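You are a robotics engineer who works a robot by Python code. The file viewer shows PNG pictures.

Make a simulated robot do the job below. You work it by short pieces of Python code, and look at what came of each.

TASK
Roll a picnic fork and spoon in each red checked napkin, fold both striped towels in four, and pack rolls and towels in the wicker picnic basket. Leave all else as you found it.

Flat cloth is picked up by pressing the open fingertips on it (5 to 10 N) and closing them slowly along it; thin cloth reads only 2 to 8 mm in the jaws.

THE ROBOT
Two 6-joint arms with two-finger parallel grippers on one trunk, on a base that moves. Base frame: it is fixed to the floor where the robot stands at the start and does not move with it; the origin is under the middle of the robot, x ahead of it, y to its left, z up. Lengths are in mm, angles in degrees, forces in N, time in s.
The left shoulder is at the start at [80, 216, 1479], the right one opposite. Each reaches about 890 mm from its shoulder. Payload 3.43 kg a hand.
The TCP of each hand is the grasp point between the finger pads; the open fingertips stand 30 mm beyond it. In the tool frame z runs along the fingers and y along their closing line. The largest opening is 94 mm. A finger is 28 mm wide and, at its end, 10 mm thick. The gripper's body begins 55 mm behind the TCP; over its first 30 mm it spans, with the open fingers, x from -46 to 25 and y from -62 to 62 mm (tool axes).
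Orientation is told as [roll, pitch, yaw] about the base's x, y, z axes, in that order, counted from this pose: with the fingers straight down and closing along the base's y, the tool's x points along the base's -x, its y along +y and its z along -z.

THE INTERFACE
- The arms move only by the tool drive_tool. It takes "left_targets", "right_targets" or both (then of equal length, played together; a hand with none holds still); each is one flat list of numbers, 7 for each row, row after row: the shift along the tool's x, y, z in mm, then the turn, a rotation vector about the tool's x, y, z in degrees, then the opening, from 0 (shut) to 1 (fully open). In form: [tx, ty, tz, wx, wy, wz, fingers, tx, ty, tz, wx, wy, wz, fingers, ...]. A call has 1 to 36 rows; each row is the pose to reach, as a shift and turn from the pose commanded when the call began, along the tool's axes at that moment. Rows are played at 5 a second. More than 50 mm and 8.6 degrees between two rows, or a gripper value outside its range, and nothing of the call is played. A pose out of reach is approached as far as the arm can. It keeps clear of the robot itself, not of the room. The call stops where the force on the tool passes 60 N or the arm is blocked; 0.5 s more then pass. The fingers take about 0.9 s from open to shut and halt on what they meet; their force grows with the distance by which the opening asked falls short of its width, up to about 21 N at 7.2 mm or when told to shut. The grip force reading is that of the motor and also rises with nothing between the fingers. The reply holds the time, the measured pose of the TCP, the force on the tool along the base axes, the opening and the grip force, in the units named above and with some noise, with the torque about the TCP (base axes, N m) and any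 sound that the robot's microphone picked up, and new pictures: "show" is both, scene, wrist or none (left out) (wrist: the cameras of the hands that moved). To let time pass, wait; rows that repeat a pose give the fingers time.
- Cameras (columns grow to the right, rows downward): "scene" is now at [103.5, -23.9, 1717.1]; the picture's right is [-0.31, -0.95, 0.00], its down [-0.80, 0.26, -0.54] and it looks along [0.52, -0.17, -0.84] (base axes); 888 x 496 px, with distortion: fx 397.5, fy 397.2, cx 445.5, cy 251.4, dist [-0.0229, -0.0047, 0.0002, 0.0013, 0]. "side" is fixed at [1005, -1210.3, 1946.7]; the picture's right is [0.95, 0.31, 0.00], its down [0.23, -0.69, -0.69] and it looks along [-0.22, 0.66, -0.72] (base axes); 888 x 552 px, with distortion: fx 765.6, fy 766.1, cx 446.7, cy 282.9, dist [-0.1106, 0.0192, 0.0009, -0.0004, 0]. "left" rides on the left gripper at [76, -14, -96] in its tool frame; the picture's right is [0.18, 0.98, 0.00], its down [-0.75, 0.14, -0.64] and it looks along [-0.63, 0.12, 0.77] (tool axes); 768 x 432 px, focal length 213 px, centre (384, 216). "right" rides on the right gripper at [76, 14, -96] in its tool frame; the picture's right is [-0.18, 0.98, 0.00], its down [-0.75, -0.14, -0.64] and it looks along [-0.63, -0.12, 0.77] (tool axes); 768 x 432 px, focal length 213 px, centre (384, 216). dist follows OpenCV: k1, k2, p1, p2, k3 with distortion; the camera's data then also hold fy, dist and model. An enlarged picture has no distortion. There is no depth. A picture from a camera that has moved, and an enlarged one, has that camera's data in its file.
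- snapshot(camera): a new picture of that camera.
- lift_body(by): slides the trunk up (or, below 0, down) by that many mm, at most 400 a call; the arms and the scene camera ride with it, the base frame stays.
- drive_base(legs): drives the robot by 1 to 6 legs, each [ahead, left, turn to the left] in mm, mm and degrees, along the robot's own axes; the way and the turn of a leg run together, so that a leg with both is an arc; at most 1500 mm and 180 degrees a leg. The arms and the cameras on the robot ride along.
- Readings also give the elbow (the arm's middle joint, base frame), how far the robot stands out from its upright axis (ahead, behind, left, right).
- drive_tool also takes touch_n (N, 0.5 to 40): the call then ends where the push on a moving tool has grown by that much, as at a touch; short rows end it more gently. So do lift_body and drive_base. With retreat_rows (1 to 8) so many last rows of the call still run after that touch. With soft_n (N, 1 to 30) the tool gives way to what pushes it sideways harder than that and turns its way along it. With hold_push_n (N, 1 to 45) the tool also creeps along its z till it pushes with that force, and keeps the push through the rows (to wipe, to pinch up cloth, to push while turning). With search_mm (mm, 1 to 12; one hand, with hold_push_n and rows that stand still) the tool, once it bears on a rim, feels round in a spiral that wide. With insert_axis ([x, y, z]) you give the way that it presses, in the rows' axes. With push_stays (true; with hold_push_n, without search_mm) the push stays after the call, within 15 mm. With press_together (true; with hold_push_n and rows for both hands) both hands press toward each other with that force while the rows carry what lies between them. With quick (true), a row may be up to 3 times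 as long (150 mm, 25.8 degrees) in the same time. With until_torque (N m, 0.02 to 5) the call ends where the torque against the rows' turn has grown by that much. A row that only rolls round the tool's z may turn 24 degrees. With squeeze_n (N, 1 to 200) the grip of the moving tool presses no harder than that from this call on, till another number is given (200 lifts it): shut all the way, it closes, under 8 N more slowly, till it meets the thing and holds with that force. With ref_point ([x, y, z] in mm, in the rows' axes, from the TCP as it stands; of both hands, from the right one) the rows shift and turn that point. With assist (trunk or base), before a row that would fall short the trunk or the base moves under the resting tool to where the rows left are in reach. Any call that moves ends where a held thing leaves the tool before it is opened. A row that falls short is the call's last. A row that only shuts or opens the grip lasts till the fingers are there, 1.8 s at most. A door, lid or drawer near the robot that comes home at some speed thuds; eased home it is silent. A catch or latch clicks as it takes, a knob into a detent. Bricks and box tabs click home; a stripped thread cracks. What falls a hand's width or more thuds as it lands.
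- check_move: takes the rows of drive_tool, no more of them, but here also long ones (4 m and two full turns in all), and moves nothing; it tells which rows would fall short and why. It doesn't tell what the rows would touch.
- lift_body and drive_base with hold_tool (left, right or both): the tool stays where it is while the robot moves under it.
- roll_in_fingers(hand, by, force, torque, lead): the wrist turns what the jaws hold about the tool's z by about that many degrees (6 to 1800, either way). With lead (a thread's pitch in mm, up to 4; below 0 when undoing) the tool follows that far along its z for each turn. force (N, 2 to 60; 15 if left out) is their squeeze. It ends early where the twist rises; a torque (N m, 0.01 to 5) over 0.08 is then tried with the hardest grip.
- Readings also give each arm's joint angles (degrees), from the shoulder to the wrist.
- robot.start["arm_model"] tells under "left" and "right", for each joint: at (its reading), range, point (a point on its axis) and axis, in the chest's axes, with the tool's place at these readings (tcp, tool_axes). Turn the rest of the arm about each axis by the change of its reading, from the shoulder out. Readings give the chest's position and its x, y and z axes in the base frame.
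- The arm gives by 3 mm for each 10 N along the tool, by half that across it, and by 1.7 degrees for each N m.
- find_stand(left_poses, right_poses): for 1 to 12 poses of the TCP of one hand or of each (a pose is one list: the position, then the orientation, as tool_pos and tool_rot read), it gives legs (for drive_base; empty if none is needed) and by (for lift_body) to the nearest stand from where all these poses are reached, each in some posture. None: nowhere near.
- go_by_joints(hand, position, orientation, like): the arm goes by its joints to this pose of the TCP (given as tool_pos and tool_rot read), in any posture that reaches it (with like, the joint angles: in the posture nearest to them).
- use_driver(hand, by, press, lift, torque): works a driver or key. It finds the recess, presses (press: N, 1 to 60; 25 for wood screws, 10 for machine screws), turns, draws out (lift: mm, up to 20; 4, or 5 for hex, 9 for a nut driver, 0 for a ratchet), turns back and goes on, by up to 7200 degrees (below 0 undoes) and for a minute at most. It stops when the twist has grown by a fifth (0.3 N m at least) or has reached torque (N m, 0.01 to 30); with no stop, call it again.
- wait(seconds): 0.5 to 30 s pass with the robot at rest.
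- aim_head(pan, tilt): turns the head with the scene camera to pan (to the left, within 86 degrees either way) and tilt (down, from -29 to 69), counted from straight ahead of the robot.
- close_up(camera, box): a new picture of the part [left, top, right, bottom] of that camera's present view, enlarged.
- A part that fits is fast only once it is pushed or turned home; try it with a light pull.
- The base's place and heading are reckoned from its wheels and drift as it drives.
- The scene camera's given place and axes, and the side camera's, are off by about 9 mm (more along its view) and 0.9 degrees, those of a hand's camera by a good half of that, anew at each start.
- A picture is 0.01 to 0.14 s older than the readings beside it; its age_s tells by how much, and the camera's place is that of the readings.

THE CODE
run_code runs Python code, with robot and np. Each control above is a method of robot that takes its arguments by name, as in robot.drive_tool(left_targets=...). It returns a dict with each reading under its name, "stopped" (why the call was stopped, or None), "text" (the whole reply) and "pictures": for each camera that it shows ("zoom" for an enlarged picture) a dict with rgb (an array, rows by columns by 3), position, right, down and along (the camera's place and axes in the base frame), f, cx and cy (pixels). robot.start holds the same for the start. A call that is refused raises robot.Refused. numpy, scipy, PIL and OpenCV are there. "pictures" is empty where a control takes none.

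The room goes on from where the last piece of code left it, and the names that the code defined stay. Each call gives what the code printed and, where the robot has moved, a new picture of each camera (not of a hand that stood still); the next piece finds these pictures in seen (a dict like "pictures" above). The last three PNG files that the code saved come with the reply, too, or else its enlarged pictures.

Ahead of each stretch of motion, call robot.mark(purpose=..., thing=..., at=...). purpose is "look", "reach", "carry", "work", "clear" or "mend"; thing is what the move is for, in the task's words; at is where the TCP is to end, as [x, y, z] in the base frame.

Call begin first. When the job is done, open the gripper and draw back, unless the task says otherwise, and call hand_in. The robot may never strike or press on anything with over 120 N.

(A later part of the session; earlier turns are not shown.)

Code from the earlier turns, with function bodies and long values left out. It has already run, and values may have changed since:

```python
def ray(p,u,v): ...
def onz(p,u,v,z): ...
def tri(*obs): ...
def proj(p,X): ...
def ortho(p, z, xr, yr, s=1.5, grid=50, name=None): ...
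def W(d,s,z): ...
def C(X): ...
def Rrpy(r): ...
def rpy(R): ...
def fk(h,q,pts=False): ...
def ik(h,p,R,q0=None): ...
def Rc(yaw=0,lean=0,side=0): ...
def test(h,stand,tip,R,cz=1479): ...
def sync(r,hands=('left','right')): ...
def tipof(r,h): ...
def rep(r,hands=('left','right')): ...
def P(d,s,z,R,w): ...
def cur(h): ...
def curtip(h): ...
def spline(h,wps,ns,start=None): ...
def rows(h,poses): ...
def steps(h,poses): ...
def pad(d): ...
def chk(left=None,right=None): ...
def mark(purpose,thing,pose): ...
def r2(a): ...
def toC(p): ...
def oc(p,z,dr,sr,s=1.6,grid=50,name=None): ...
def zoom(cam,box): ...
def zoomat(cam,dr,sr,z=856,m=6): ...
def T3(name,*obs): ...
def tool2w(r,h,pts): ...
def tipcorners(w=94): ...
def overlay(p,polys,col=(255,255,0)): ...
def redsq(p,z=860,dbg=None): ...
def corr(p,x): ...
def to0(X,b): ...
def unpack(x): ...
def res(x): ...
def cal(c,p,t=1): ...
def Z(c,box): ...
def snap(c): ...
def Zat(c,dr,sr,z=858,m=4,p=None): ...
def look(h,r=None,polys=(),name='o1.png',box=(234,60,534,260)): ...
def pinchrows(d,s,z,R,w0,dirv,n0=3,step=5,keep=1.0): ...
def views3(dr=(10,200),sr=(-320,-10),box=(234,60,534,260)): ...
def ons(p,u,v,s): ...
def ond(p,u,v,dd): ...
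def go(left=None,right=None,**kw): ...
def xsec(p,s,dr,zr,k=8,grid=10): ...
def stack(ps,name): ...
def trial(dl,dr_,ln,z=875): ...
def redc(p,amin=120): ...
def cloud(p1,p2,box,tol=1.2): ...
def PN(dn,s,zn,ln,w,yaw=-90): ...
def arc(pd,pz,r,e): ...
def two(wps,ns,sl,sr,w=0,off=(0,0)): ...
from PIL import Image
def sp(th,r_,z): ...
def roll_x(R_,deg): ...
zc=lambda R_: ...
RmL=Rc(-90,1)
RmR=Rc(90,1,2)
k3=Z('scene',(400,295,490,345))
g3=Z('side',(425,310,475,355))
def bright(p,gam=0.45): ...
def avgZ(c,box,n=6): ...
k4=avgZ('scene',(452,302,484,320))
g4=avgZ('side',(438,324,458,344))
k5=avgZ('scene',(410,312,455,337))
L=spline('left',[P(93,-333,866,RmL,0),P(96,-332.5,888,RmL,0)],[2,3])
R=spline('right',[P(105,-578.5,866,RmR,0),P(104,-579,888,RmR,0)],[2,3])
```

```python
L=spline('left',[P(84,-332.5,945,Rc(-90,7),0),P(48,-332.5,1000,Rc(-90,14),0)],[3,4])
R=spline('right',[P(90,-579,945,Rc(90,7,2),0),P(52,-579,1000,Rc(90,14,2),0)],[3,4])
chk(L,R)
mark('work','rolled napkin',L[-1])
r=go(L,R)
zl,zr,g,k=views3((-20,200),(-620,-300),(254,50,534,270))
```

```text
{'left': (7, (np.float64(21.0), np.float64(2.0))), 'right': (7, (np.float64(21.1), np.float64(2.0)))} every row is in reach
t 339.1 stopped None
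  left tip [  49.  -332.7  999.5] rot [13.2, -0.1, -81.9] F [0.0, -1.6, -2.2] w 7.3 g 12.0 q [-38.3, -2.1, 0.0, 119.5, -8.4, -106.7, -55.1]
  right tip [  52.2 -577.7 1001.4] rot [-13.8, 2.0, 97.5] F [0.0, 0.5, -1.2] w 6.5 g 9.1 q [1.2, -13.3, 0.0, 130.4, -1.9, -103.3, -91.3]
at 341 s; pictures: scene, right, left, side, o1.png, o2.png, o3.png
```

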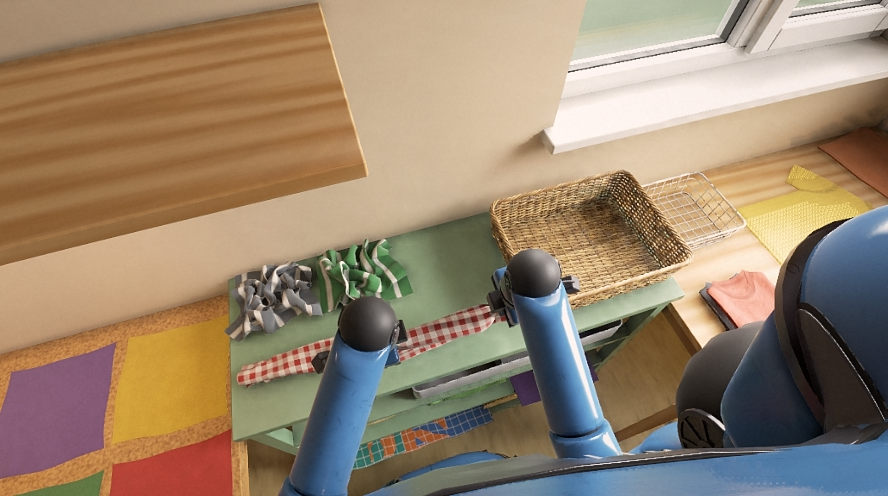

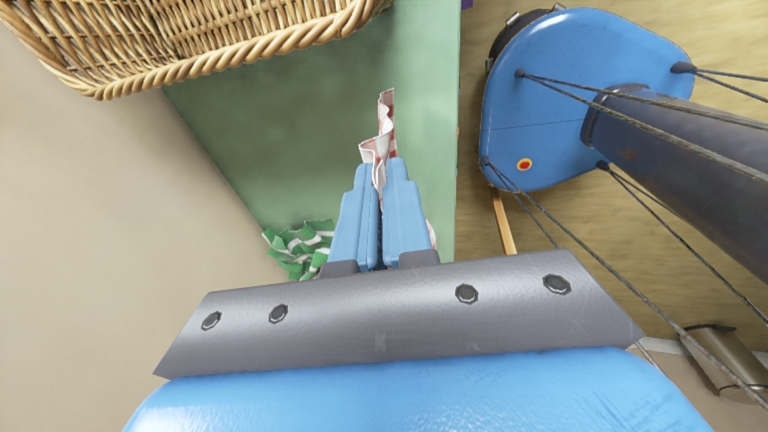

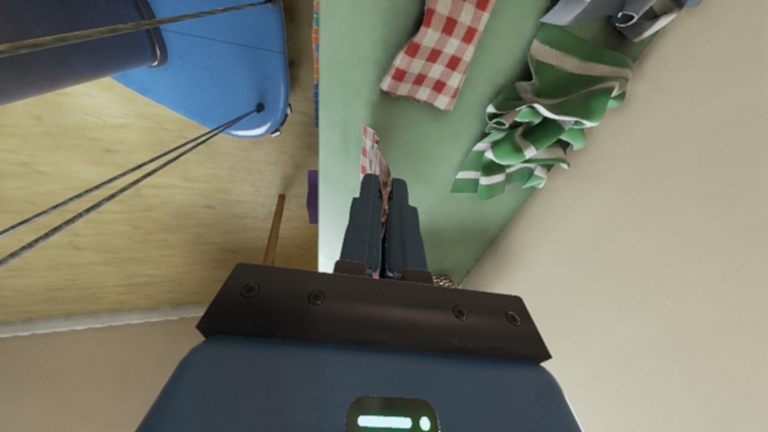

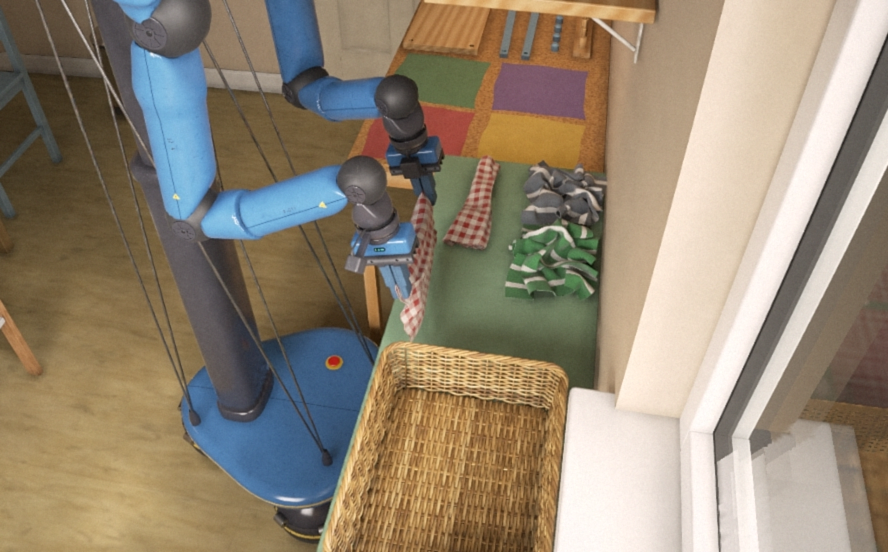

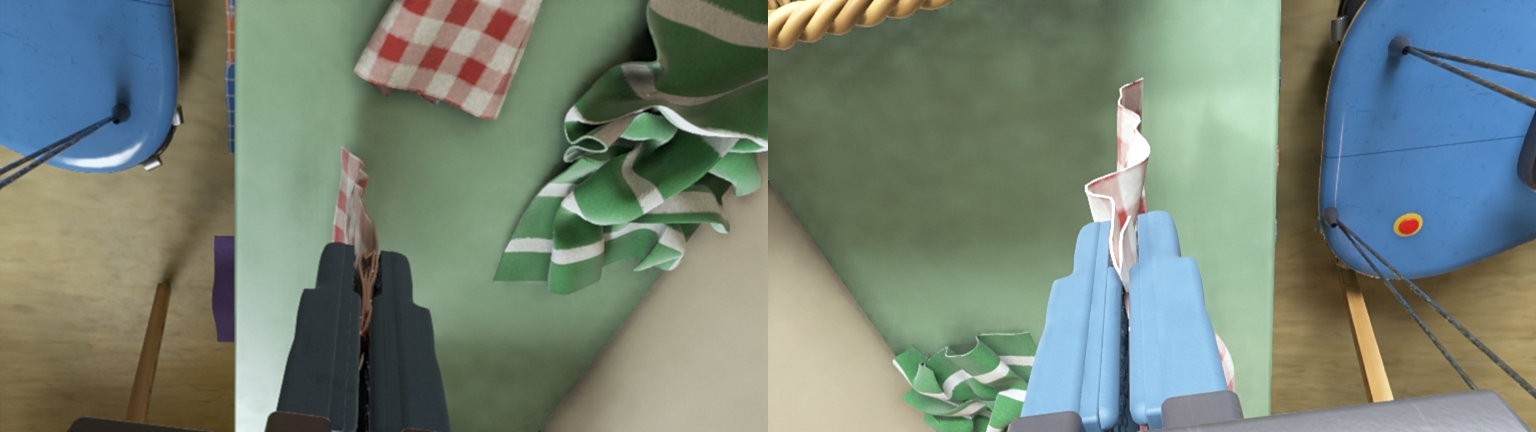

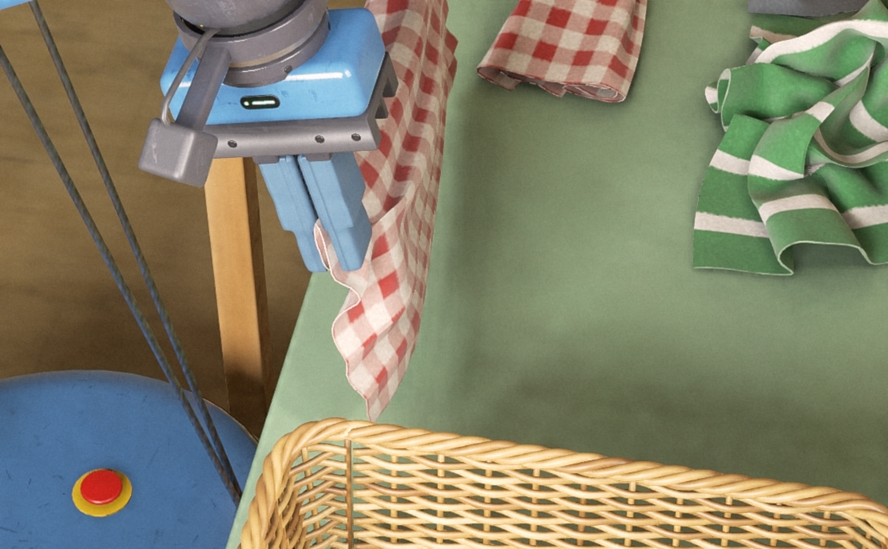

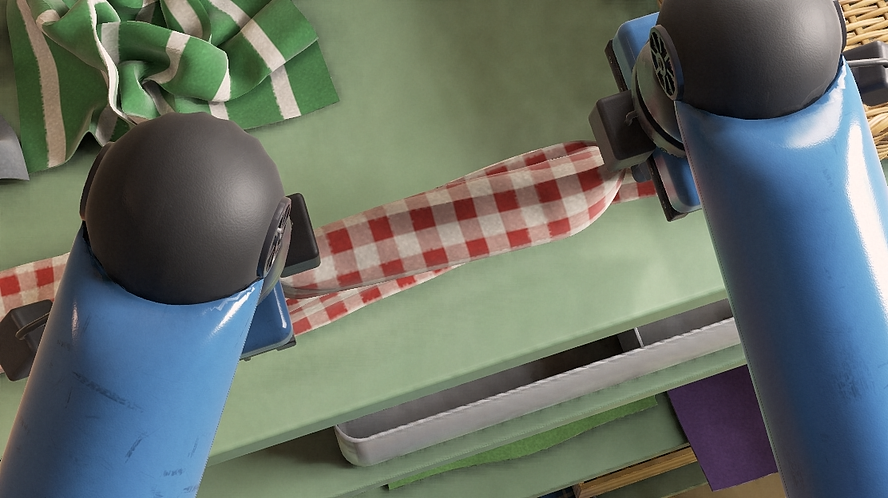

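```python
T3('corner R',(g,372,420),(zr,374,79))
T3('corner L',(g,457,40),(zl,343,148))
```

```text
corner R [  67.8 -610.8  909.3] [4.6, 4.6]
corner L [  57.9 -316.9  907.3] [1.6, 1.6]
at 341 s; pictures: none, as the robot has not moved
```

```python
L=spline('left',[P(62,-332.5,958,Rc(-90,11),0),P(106,-332.5,912,Rc(-90,7),0),P(150,-332.5,877,Rc(-90,4),0),P(161,-333,868,Rc(-90,3),0)],[2,3,3,2])
R=spline('right',[P(62,-579,958,Rc(90,11,2),0),P(106,-579,912,Rc(90,7,2),0),P(150,-578.5,877,Rc(90,4,2),0),P(161,-578,868,Rc(90,3,2),0)],[2,3,3,2])
mark('work','rolled napkin',L[-1])
r=go(L,R)
zl,zr,g,k=views3((20,230),(-620,-300),(234,60,534,280))
```

```text
t 343.6 stopped None
  left tip [ 160.3 -333.1  866.1] rot [2.6, -0.1, -82.0] F [0.1, -0.5, -1.8] w 7.3 g 12.4 q [-26.2, 16.3, 0.0, 73.0, -1.0, -87.0, -64.0]
  right tip [ 160.6 -576.6  869.4] rot [-2.7, 2.0, 98.0] F [0.3, -0.2, -0.9] w 6.5 g 9.0 q [0.8, 7.9, 0.0, 85.0, -2.0, -90.2, -90.6]
at 344 s; pictures: scene, right, left, side, o1.png, o2.png, o3.png
```

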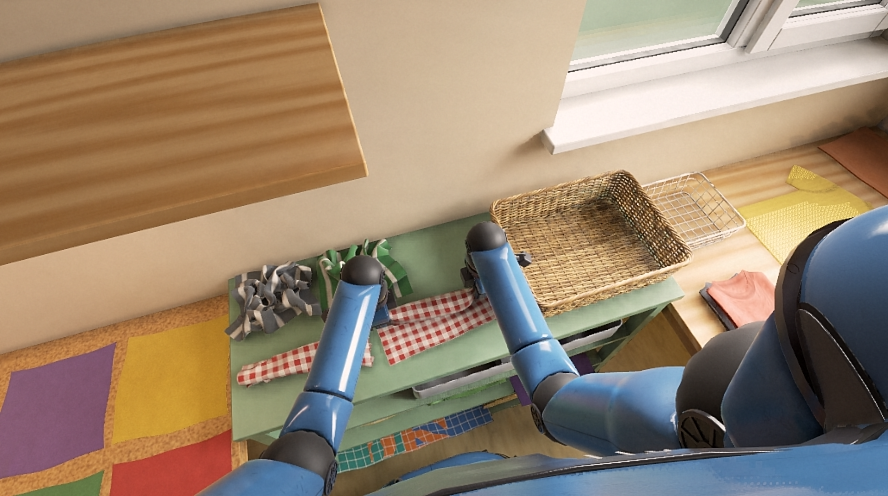

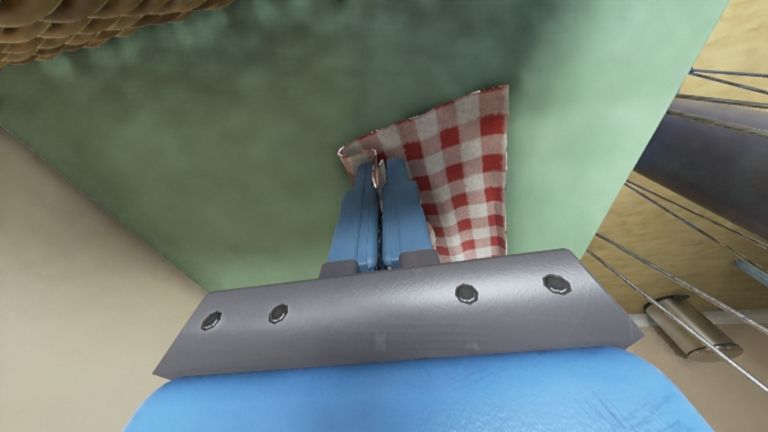

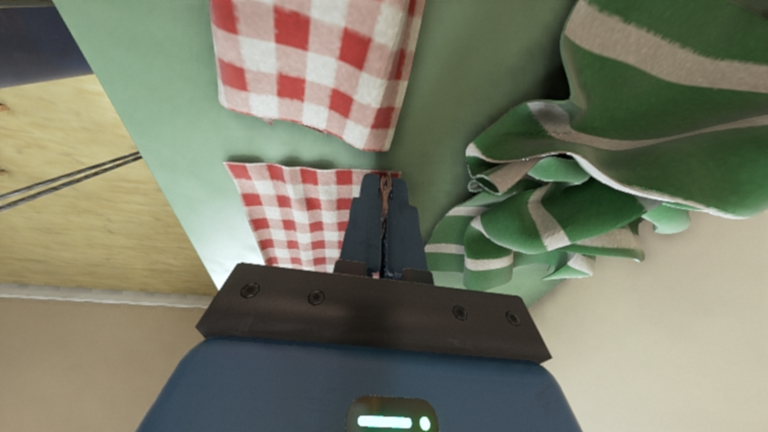

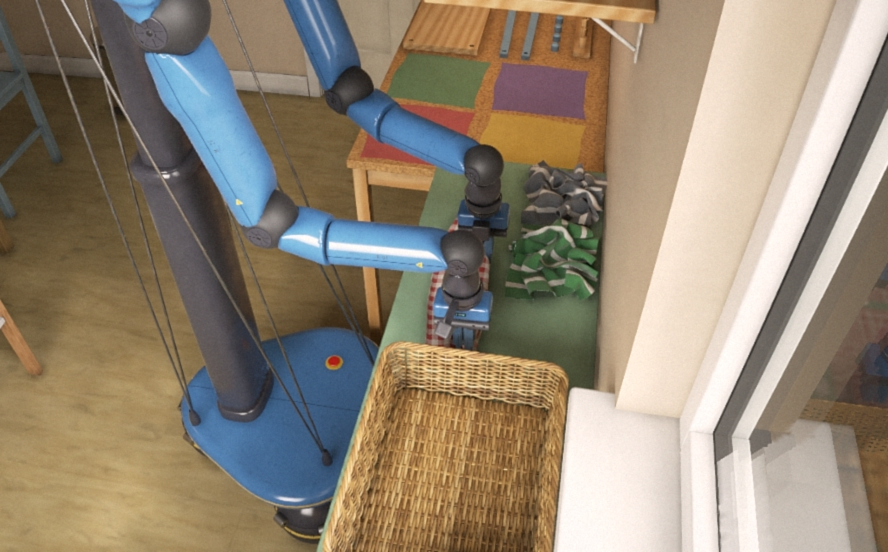

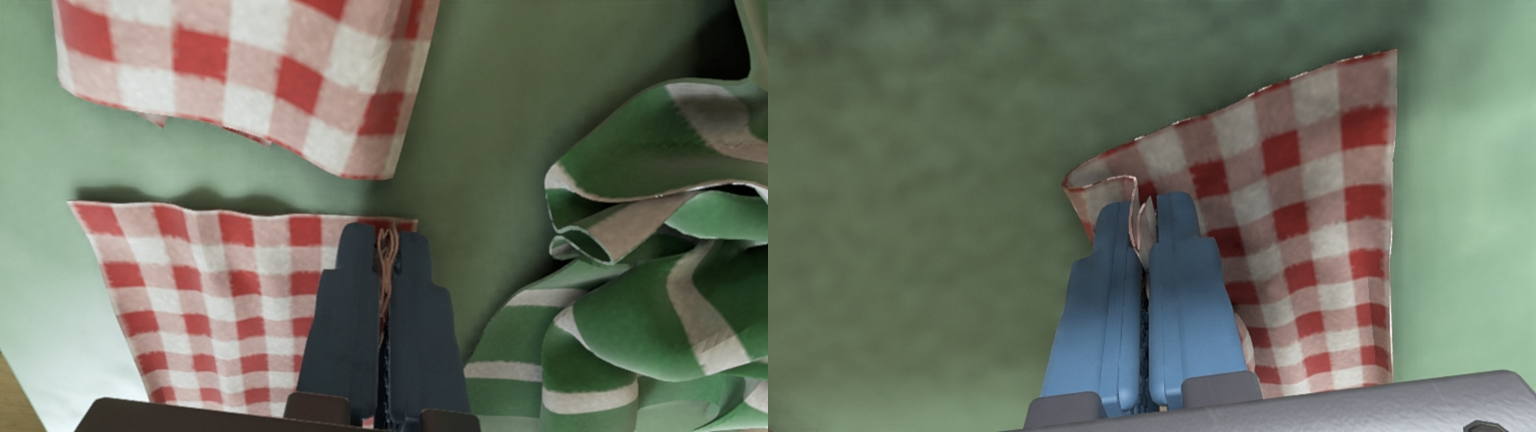

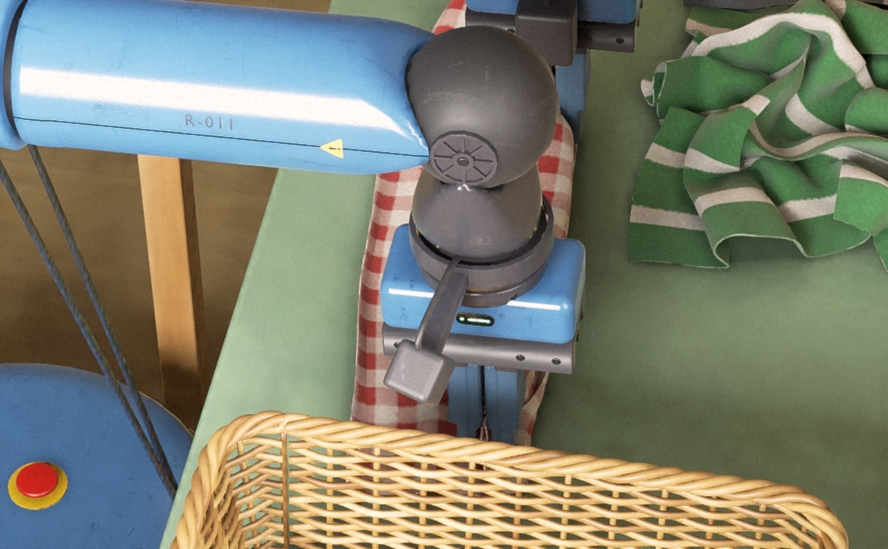

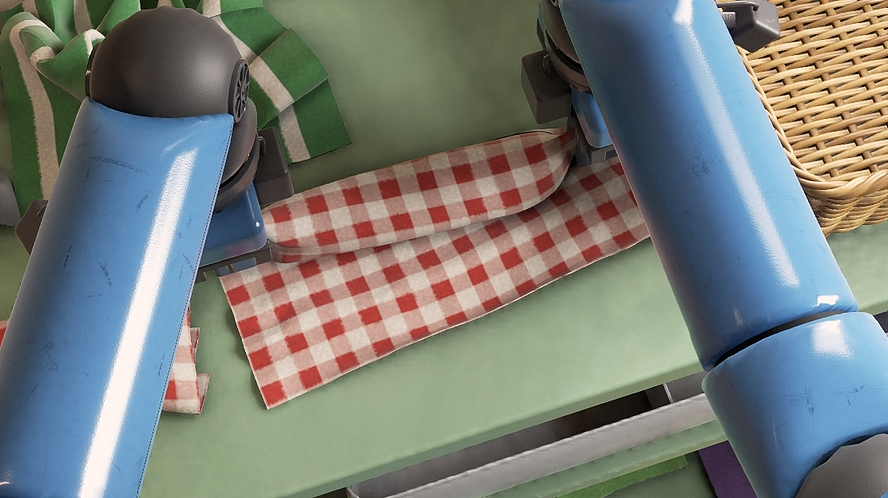

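```python
print([C(onz(k,u,v,863)) for u,v in [(268,408),(300,394),(330,380),(450,325),(600,258),(650,237)]])
RaL=Rc(-90,3);RaR=Rc(90,3,2)
L=[P(161,-333,868,RaL,18),P(161,-333,869,RaL,26),P(161,-333,872,RaL,28)]
R=[P(161,-578,868,RaR,18),P(161,-578,869,RaR,26),P(161,-578,872,RaR,28)]
RnL=roll_x(Rc(-83,0),-2);RnR=roll_x(Rc(92,0),2)
print(zc(RnL),zc(RnR))
L+=spline('left',[P(157,-334,905,RaL,28),P(100,-345,908,Rc(-86,2),24),P(74,-352,890,RnL,21),P(73,-352,877,RnL,21)],[2,2,2,1],start=L[-1])
R+=spline('right',[P(158,-577,905,RaR,28),P(115,-573,908,Rc(91,2),24),P(95,-570,890,RnR,21),P(94,-570,877,RnR,21)],[2,2,2,1],start=R[-1])
chk(L,R)
mark('reach','rolled napkin',L[-1])
r=go(L,R)
zl,zr,g,k=views3((20,230),(-620,-300),(204,60,564,280))
Image.fromarray(np.hstack([oc(zl,863,(40,220),(-410,-290),3.6,10),oc(zr,863,(40,220),(-630,-510),3.6,10)])).save('o2.png')
```

```text
[array([  55.4, -331.9,  863. ]), array([  57.8, -352.2,  863. ]), array([  60.5, -371.6,  863. ]), array([  71.1, -451. ,  863. ]), array([  83.9, -554.8,  863. ]), array([  87.5, -590.3,  863. ])]
[  3.5   0.4 -99.9] [  3.5   0.1 -99.9]
{'left': (10, (np.float64(32.4), np.float64(2.1))), 'right': (10, (np.float64(24.0), np.float64(1.2)))} every row is in reach
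t 351.5 stopped None
  left tip [  72.5 -352.3  876. ] rot [1.5, 0.2, -75.0] F [-0.3, -1.0, -1.8] w 22.2 g 0.1 q [-34.3, 5.8, 0.0, 88.9, -1.1, -93.6, -49.0]
  right tip [  93.2 -568.7  878.6] rot [-1.8, 0.0, 100.0] F [-1.0, 0.4, 0.2] w 20.5 g 0.1 q [1.0, -2.3, 0.0, 98.7, 0.1, -94.5, -92.7]
at 351 s; pictures: scene, right, left, side, o1.png, o3.png, o2.png
```

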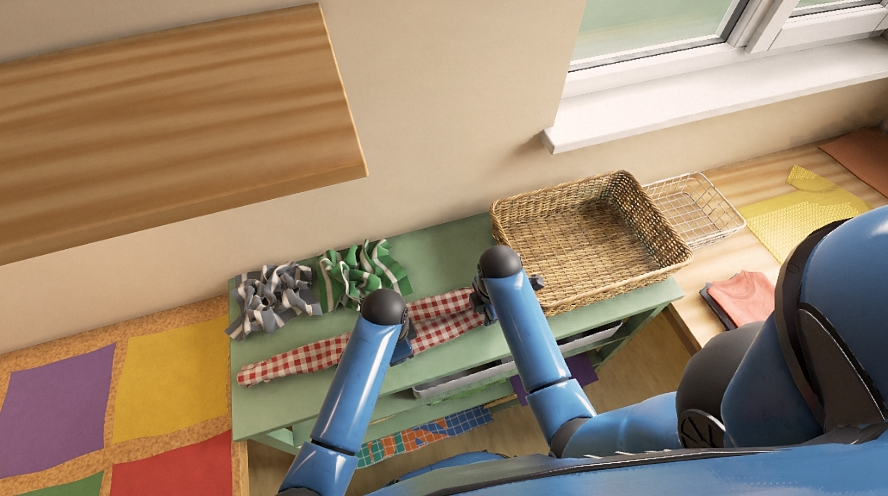

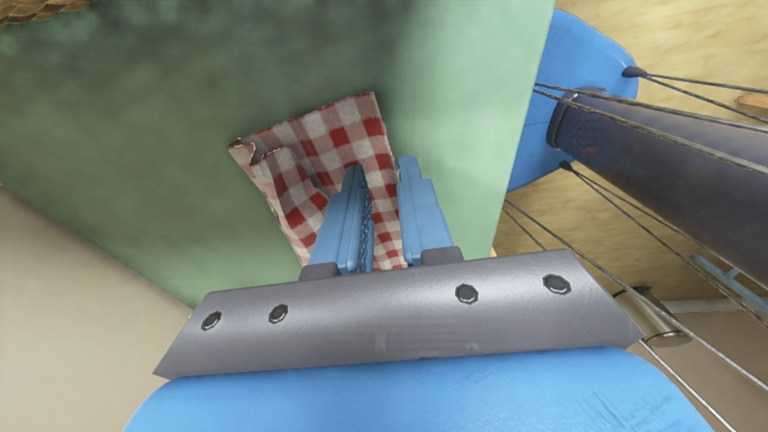

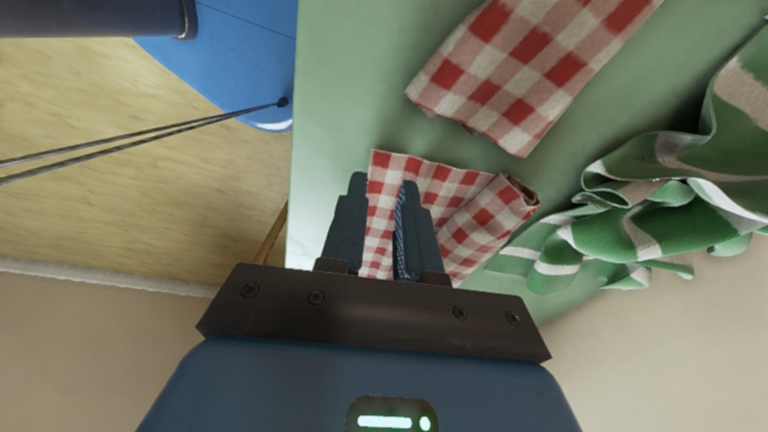

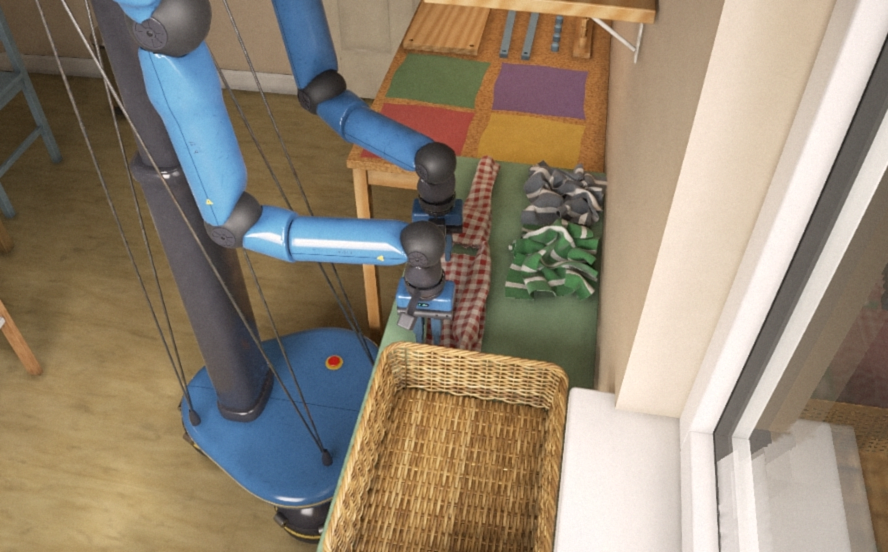

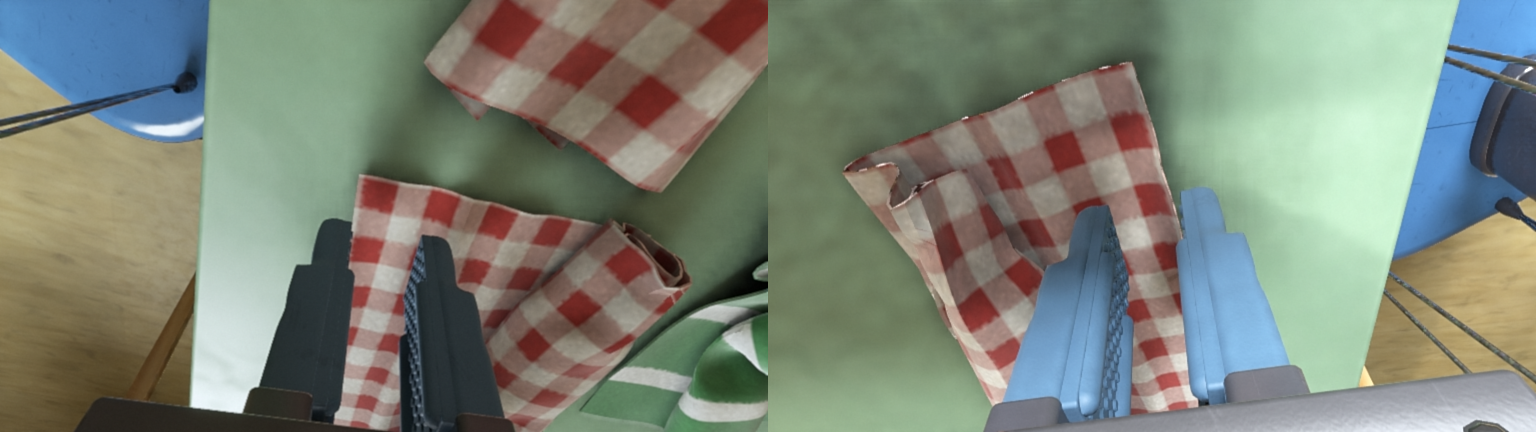

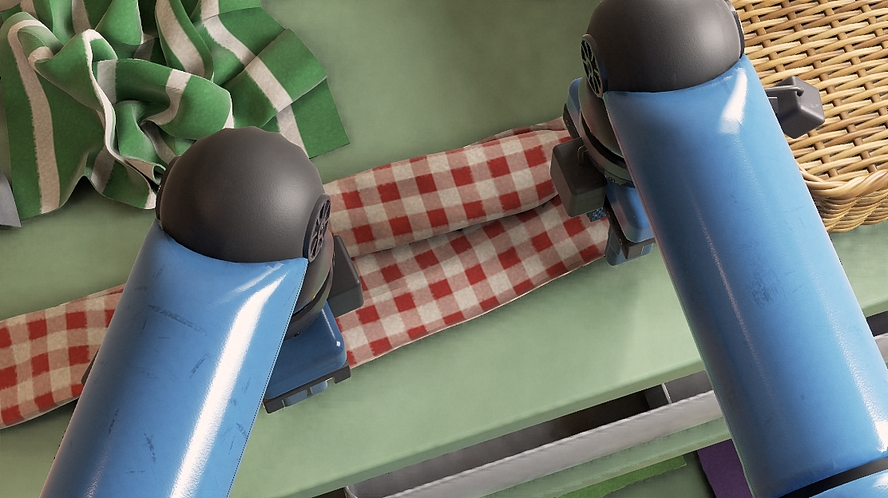

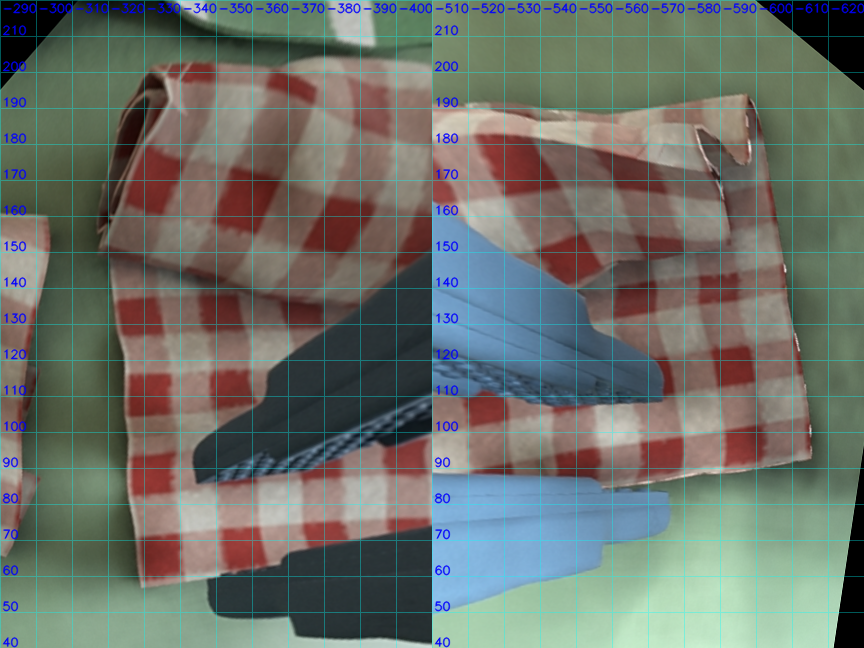

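```python
RnR=roll_x(Rc(96,0),2)
r=go([P(68,-353,870,RnL,21),P(67.5,-353,864,RnL,21)],[P(94.5,-570,870,RnR,21),P(94.5,-570,863.5,RnR,21)])
r=go(pinchrows(67.5,-353,862,RnL,21,(0.99,0.12),4,4),pinchrows(94.5,-570,861.5,RnR,21,(0.99,0.1),4,4),hold_push_n=6)
zl=Z('left',(284,100,564,260)); zr=Z('right',(204,80,484,240)); Image.fromarray(np.hstack([zl['rgb'],zr['rgb']])).save('b.png')
print(curtip('left'),curtip('right'))
```

```text
t 352.3 stopped None
  left tip [  67.4 -353.4  862.9] rot [1.5, 0.2, -75.0] F [-1.1, -0.5, 0.5] w 22.2 g 0.0 q [-34.9, 5.3, 0.0, 87.1, -1.1, -91.4, -48.4]
  right tip [  93.4 -568.8  864.9] rot [-1.7, 0.0, 103.9] F [-0.1, -0.5, 0.1] w 20.5 g 0.1 q [1.1, -2.2, 0.0, 96.1, 0.2, -92.1, -96.7]
t 354.7 stopped None
  left tip [  73.1 -353.2  860.8] rot [1.7, 0.1, -75.0] F [-2.2, -3.1, 6.6] w 2.3 g 3.7 q [-34.4, 6.3, 0.0, 85.5, -1.1, -90.6, -48.9]
  right tip [ 101.5 -565.9  861.8] rot [-2.2, -0.4, 104.0] F [-0.5, 2.3, 7.4] w 1.8 g 21.7 q [1.0, -0.9, 0.0, 94.0, 0.7, -91.0, -96.6]
[  74.5 -351.7  856.6] [ 101.6 -567.2  857.2]
at 355 s; pictures: scene, right, left, side, b.png
```

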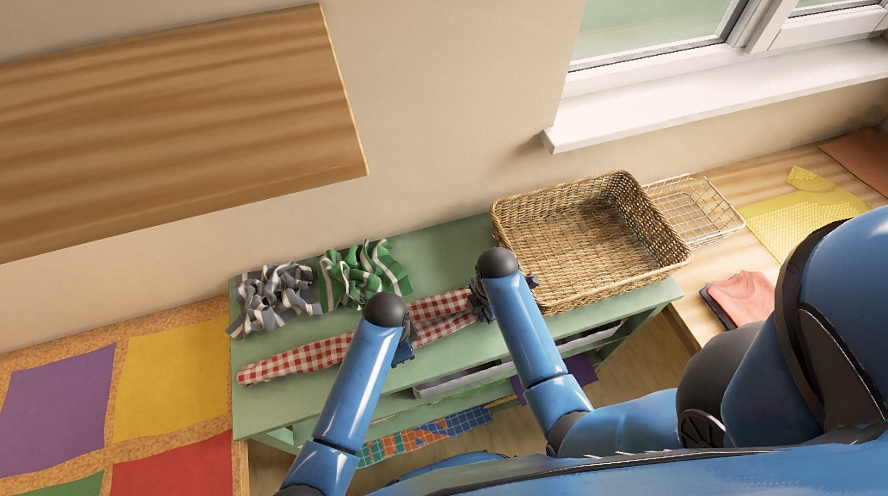

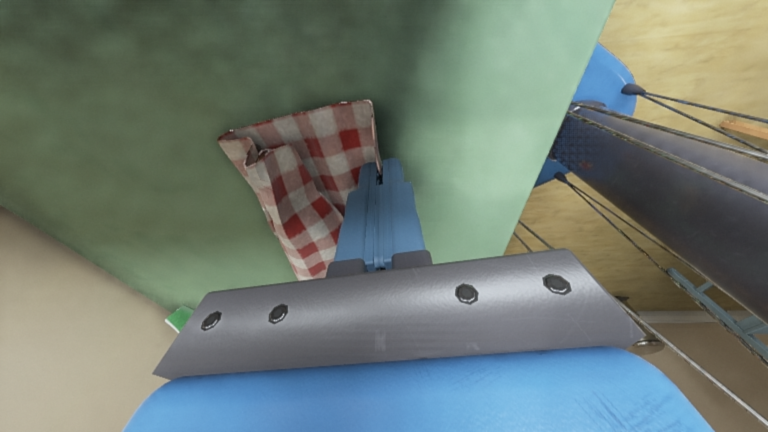

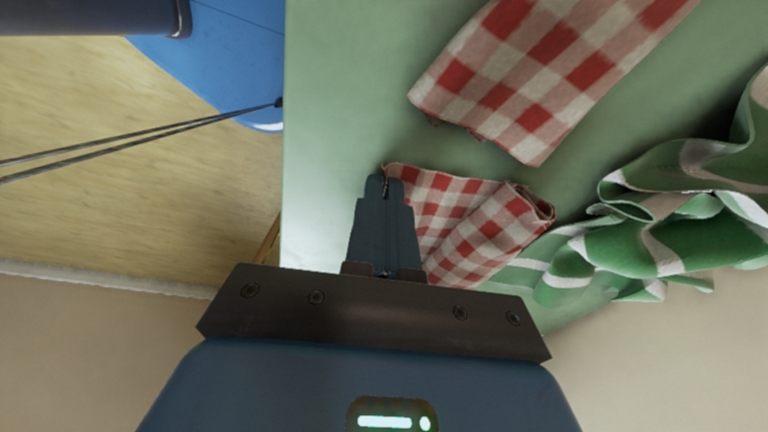

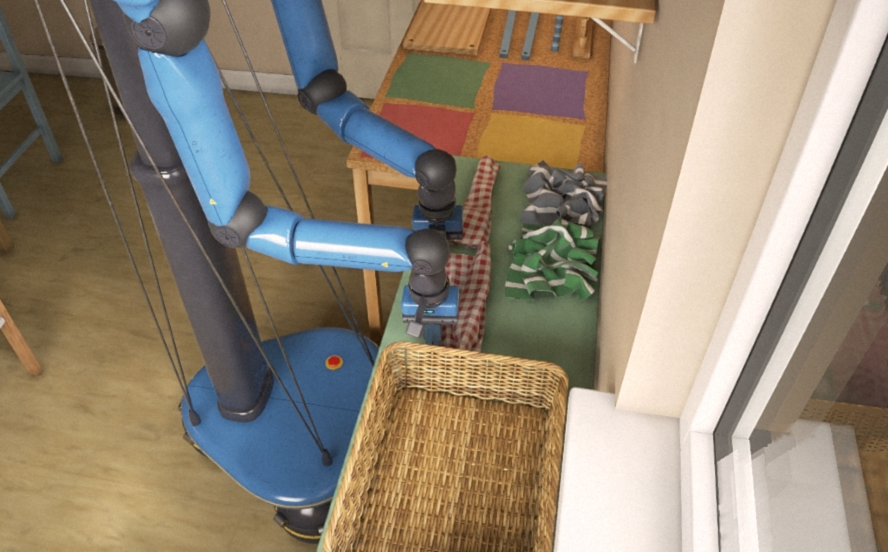

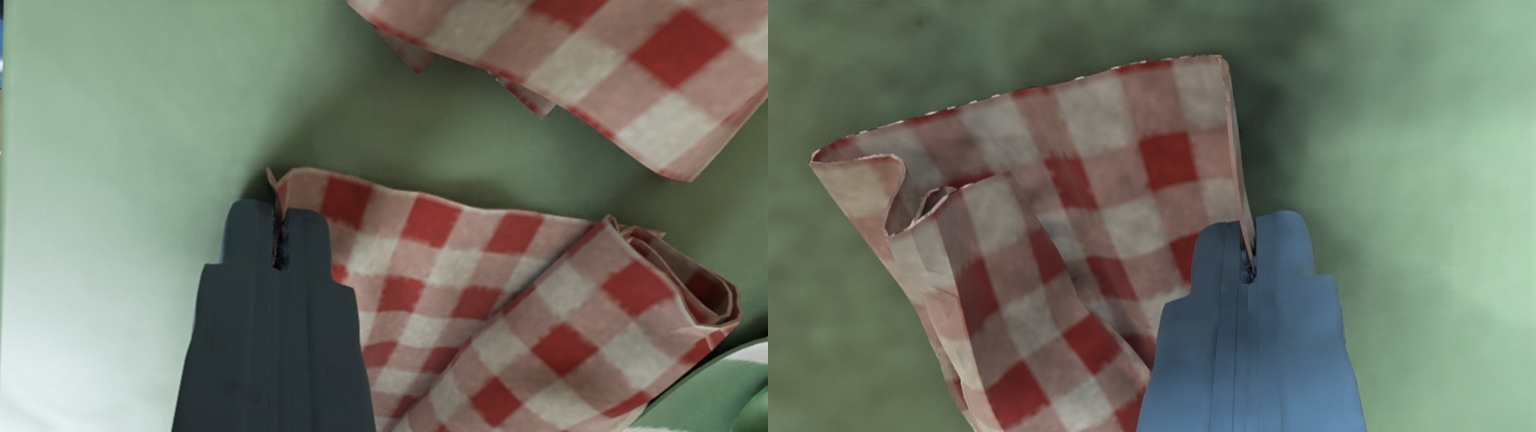

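```python
L=spline('left',[P(82,-352,897,Rc(-84,1),0),P(115,-352,925,Rc(-88,-6),0),P(150,-352,927,Rc(-92,-13),0),P(174,-352,911,Rc(-95,-18),0),P(183,-352,893,Rc(-96,-21),0)],[2,2,2,2,2])
R=spline('right',[P(106,-567,883,Rc(95,1),0),P(124,-567,902,Rc(92,-6),0),P(143,-567,904,Rc(88,-13),0),P(154,-567,899,Rc(85,-18),0),P(160,-567,892,Rc(84,-21),0)],[2,2,2,2,2])
rr=chk(L,R)
if 'every row' in rr['text']:
    mark('work','rolled napkin',L[-1])
    r=go(L,R)
    zl,zr,g,k=views3((80,230),(-620,-300),(254,60,534,270))
```

```text
{'left': (10, (np.float64(23.6), np.float64(4.0))), 'right': (10, (np.float64(15.1), np.float64(4.0)))} every row is in reach
t 357.1 stopped None
  left tip [ 183.3 -352.7  893.8] rot [-20.9, -2.4, -87.8] F [2.0, -0.6, -0.7] w 2.3 g 4.3 q [-22.8, 43.7, 0.0, 29.2, 8.1, -92.3, -74.8]
  right tip [ 160.3 -567.6  893. ] rot [21.2, 2.3, 92.1] F [0.1, 2.9, -1.0] w 1.8 g 21.2 q [0.6, 24.9, 0.0, 62.2, -0.2, -108.3, -84.0]
at 357 s; pictures: scene, right, left, side, o1.png, o2.png, o3.png
```

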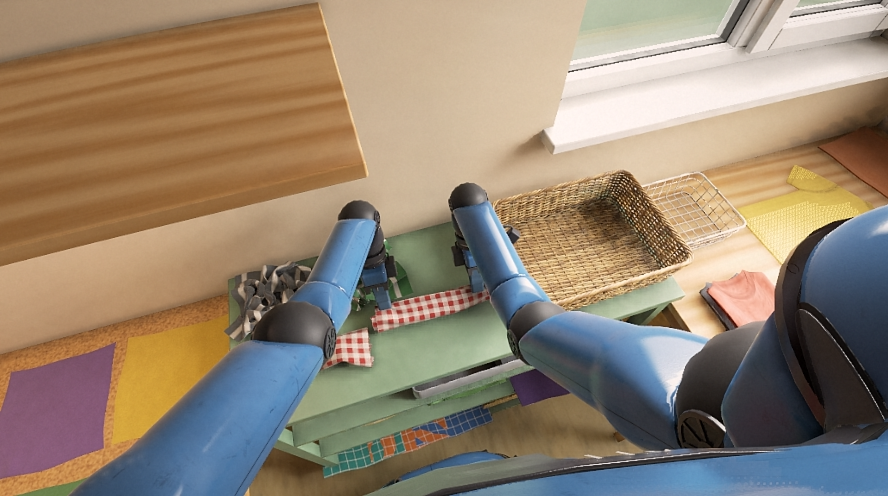

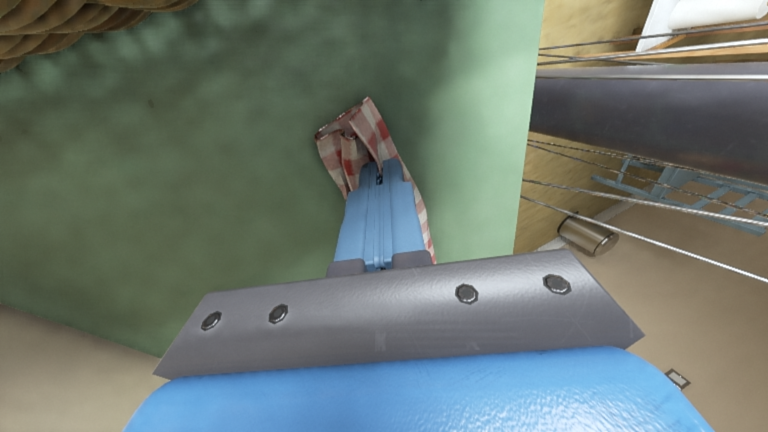

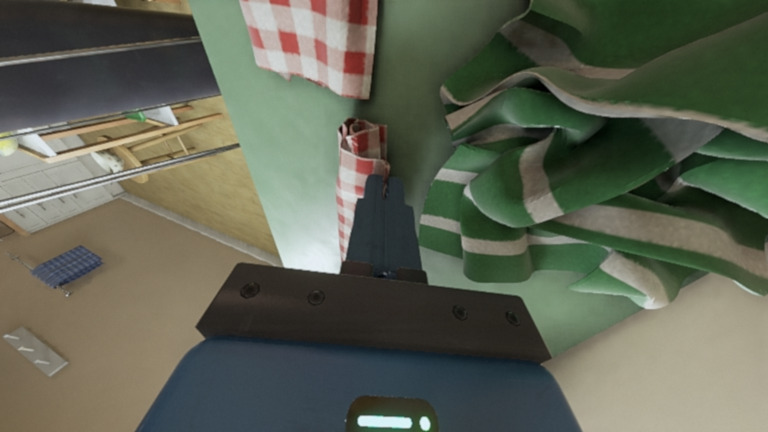

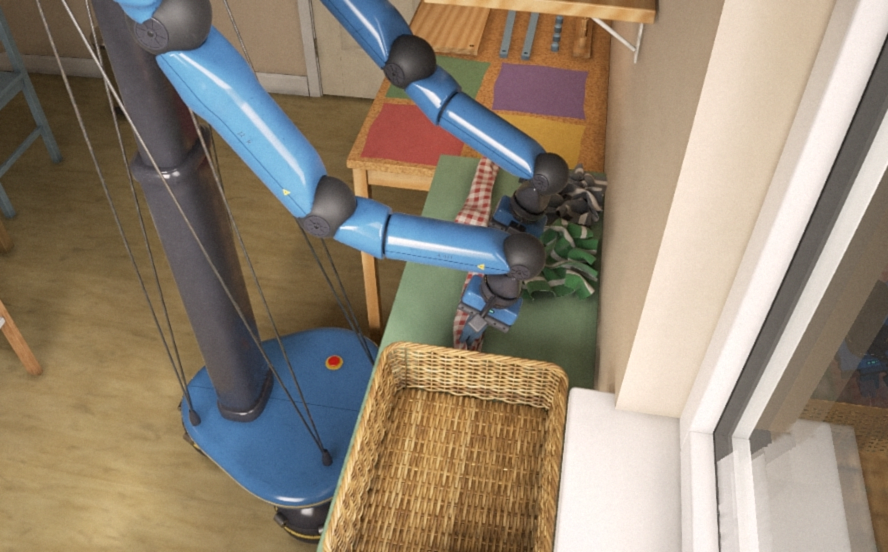

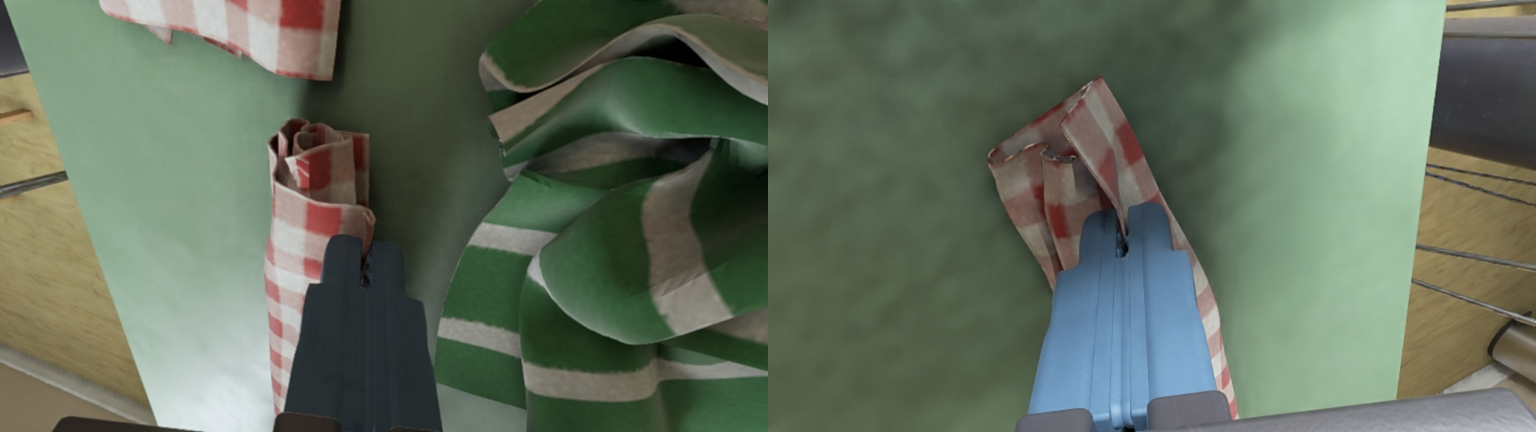

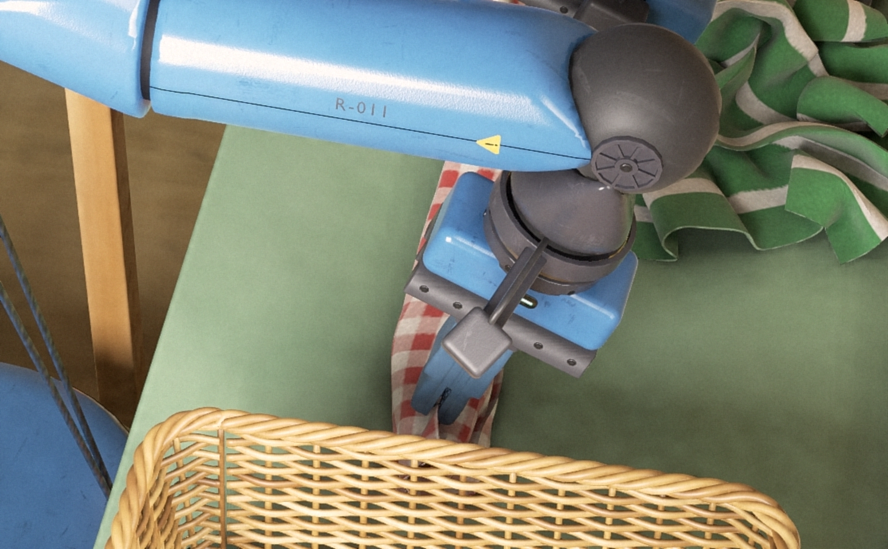

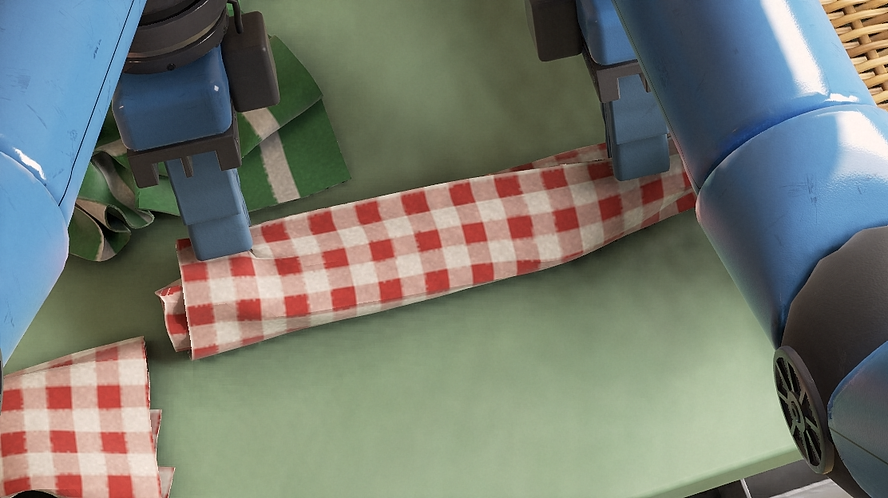

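```python
RaL=Rc(-95,-19);RaR=Rc(86,-22)
L=spline('left',[P(193,-352,885,RaL,0)],[2])+[P(193,-352,885,RaL,0),P(193,-352,886,RaL,14),P(194,-352,888,RaL,16),P(195,-352,891,RaL,18)]
R=spline('right',[P(175,-567,882,RaR,0)],[2])+[P(175,-567,882,RaR,0),P(175,-567,883,RaR,14),P(176,-567,885,RaR,16),P(177,-567,888,RaR,18)]
L+=spline('left',[P(196,-350,918,Rc(-93,-13),20),P(140,-240,965,Rc(-90,0),22)],[2,4],start=L[-1])
R+=spline('right',[P(182,-566,918,Rc(87,-15),20),P(130,-490,965,Rc(90,0),22)],[2,4],start=R[-1])
rr=chk(L,R)
if 'every row' in rr['text']:
    mark('clear','rolled napkin',L[-1])
    r=go(L,R)
    zl,zr,g,k=views3((40,230),(-620,-10),(234,20,534,270))
```

```text
{'left': (12, (np.float64(49.7), np.float64(3.3))), 'right': (12, (np.float64(38.7), np.float64(3.8)))} every row is in reach
t 360.1 stopped None
  left tip [ 140.4 -241.4  966.1] rot [-0.2, 0.0, -82.2] F [-1.1, 0.0, -1.5] w 20.5 g 0.0 q [-15.3, 10.5, 0.0, 99.2, 0.0, -109.8, -75.2]
  right tip [ 130.5 -490.3  965.2] rot [0.2, 0.6, 97.5] F [-0.4, -1.2, -0.4] w 21.8 g 0.2 q [-11.1, 7.6, 0.0, 102.8, -0.7, -110.7, -78.4]
at 360 s; pictures: scene, right, left, side, o1.png, o2.png, o3.png
```

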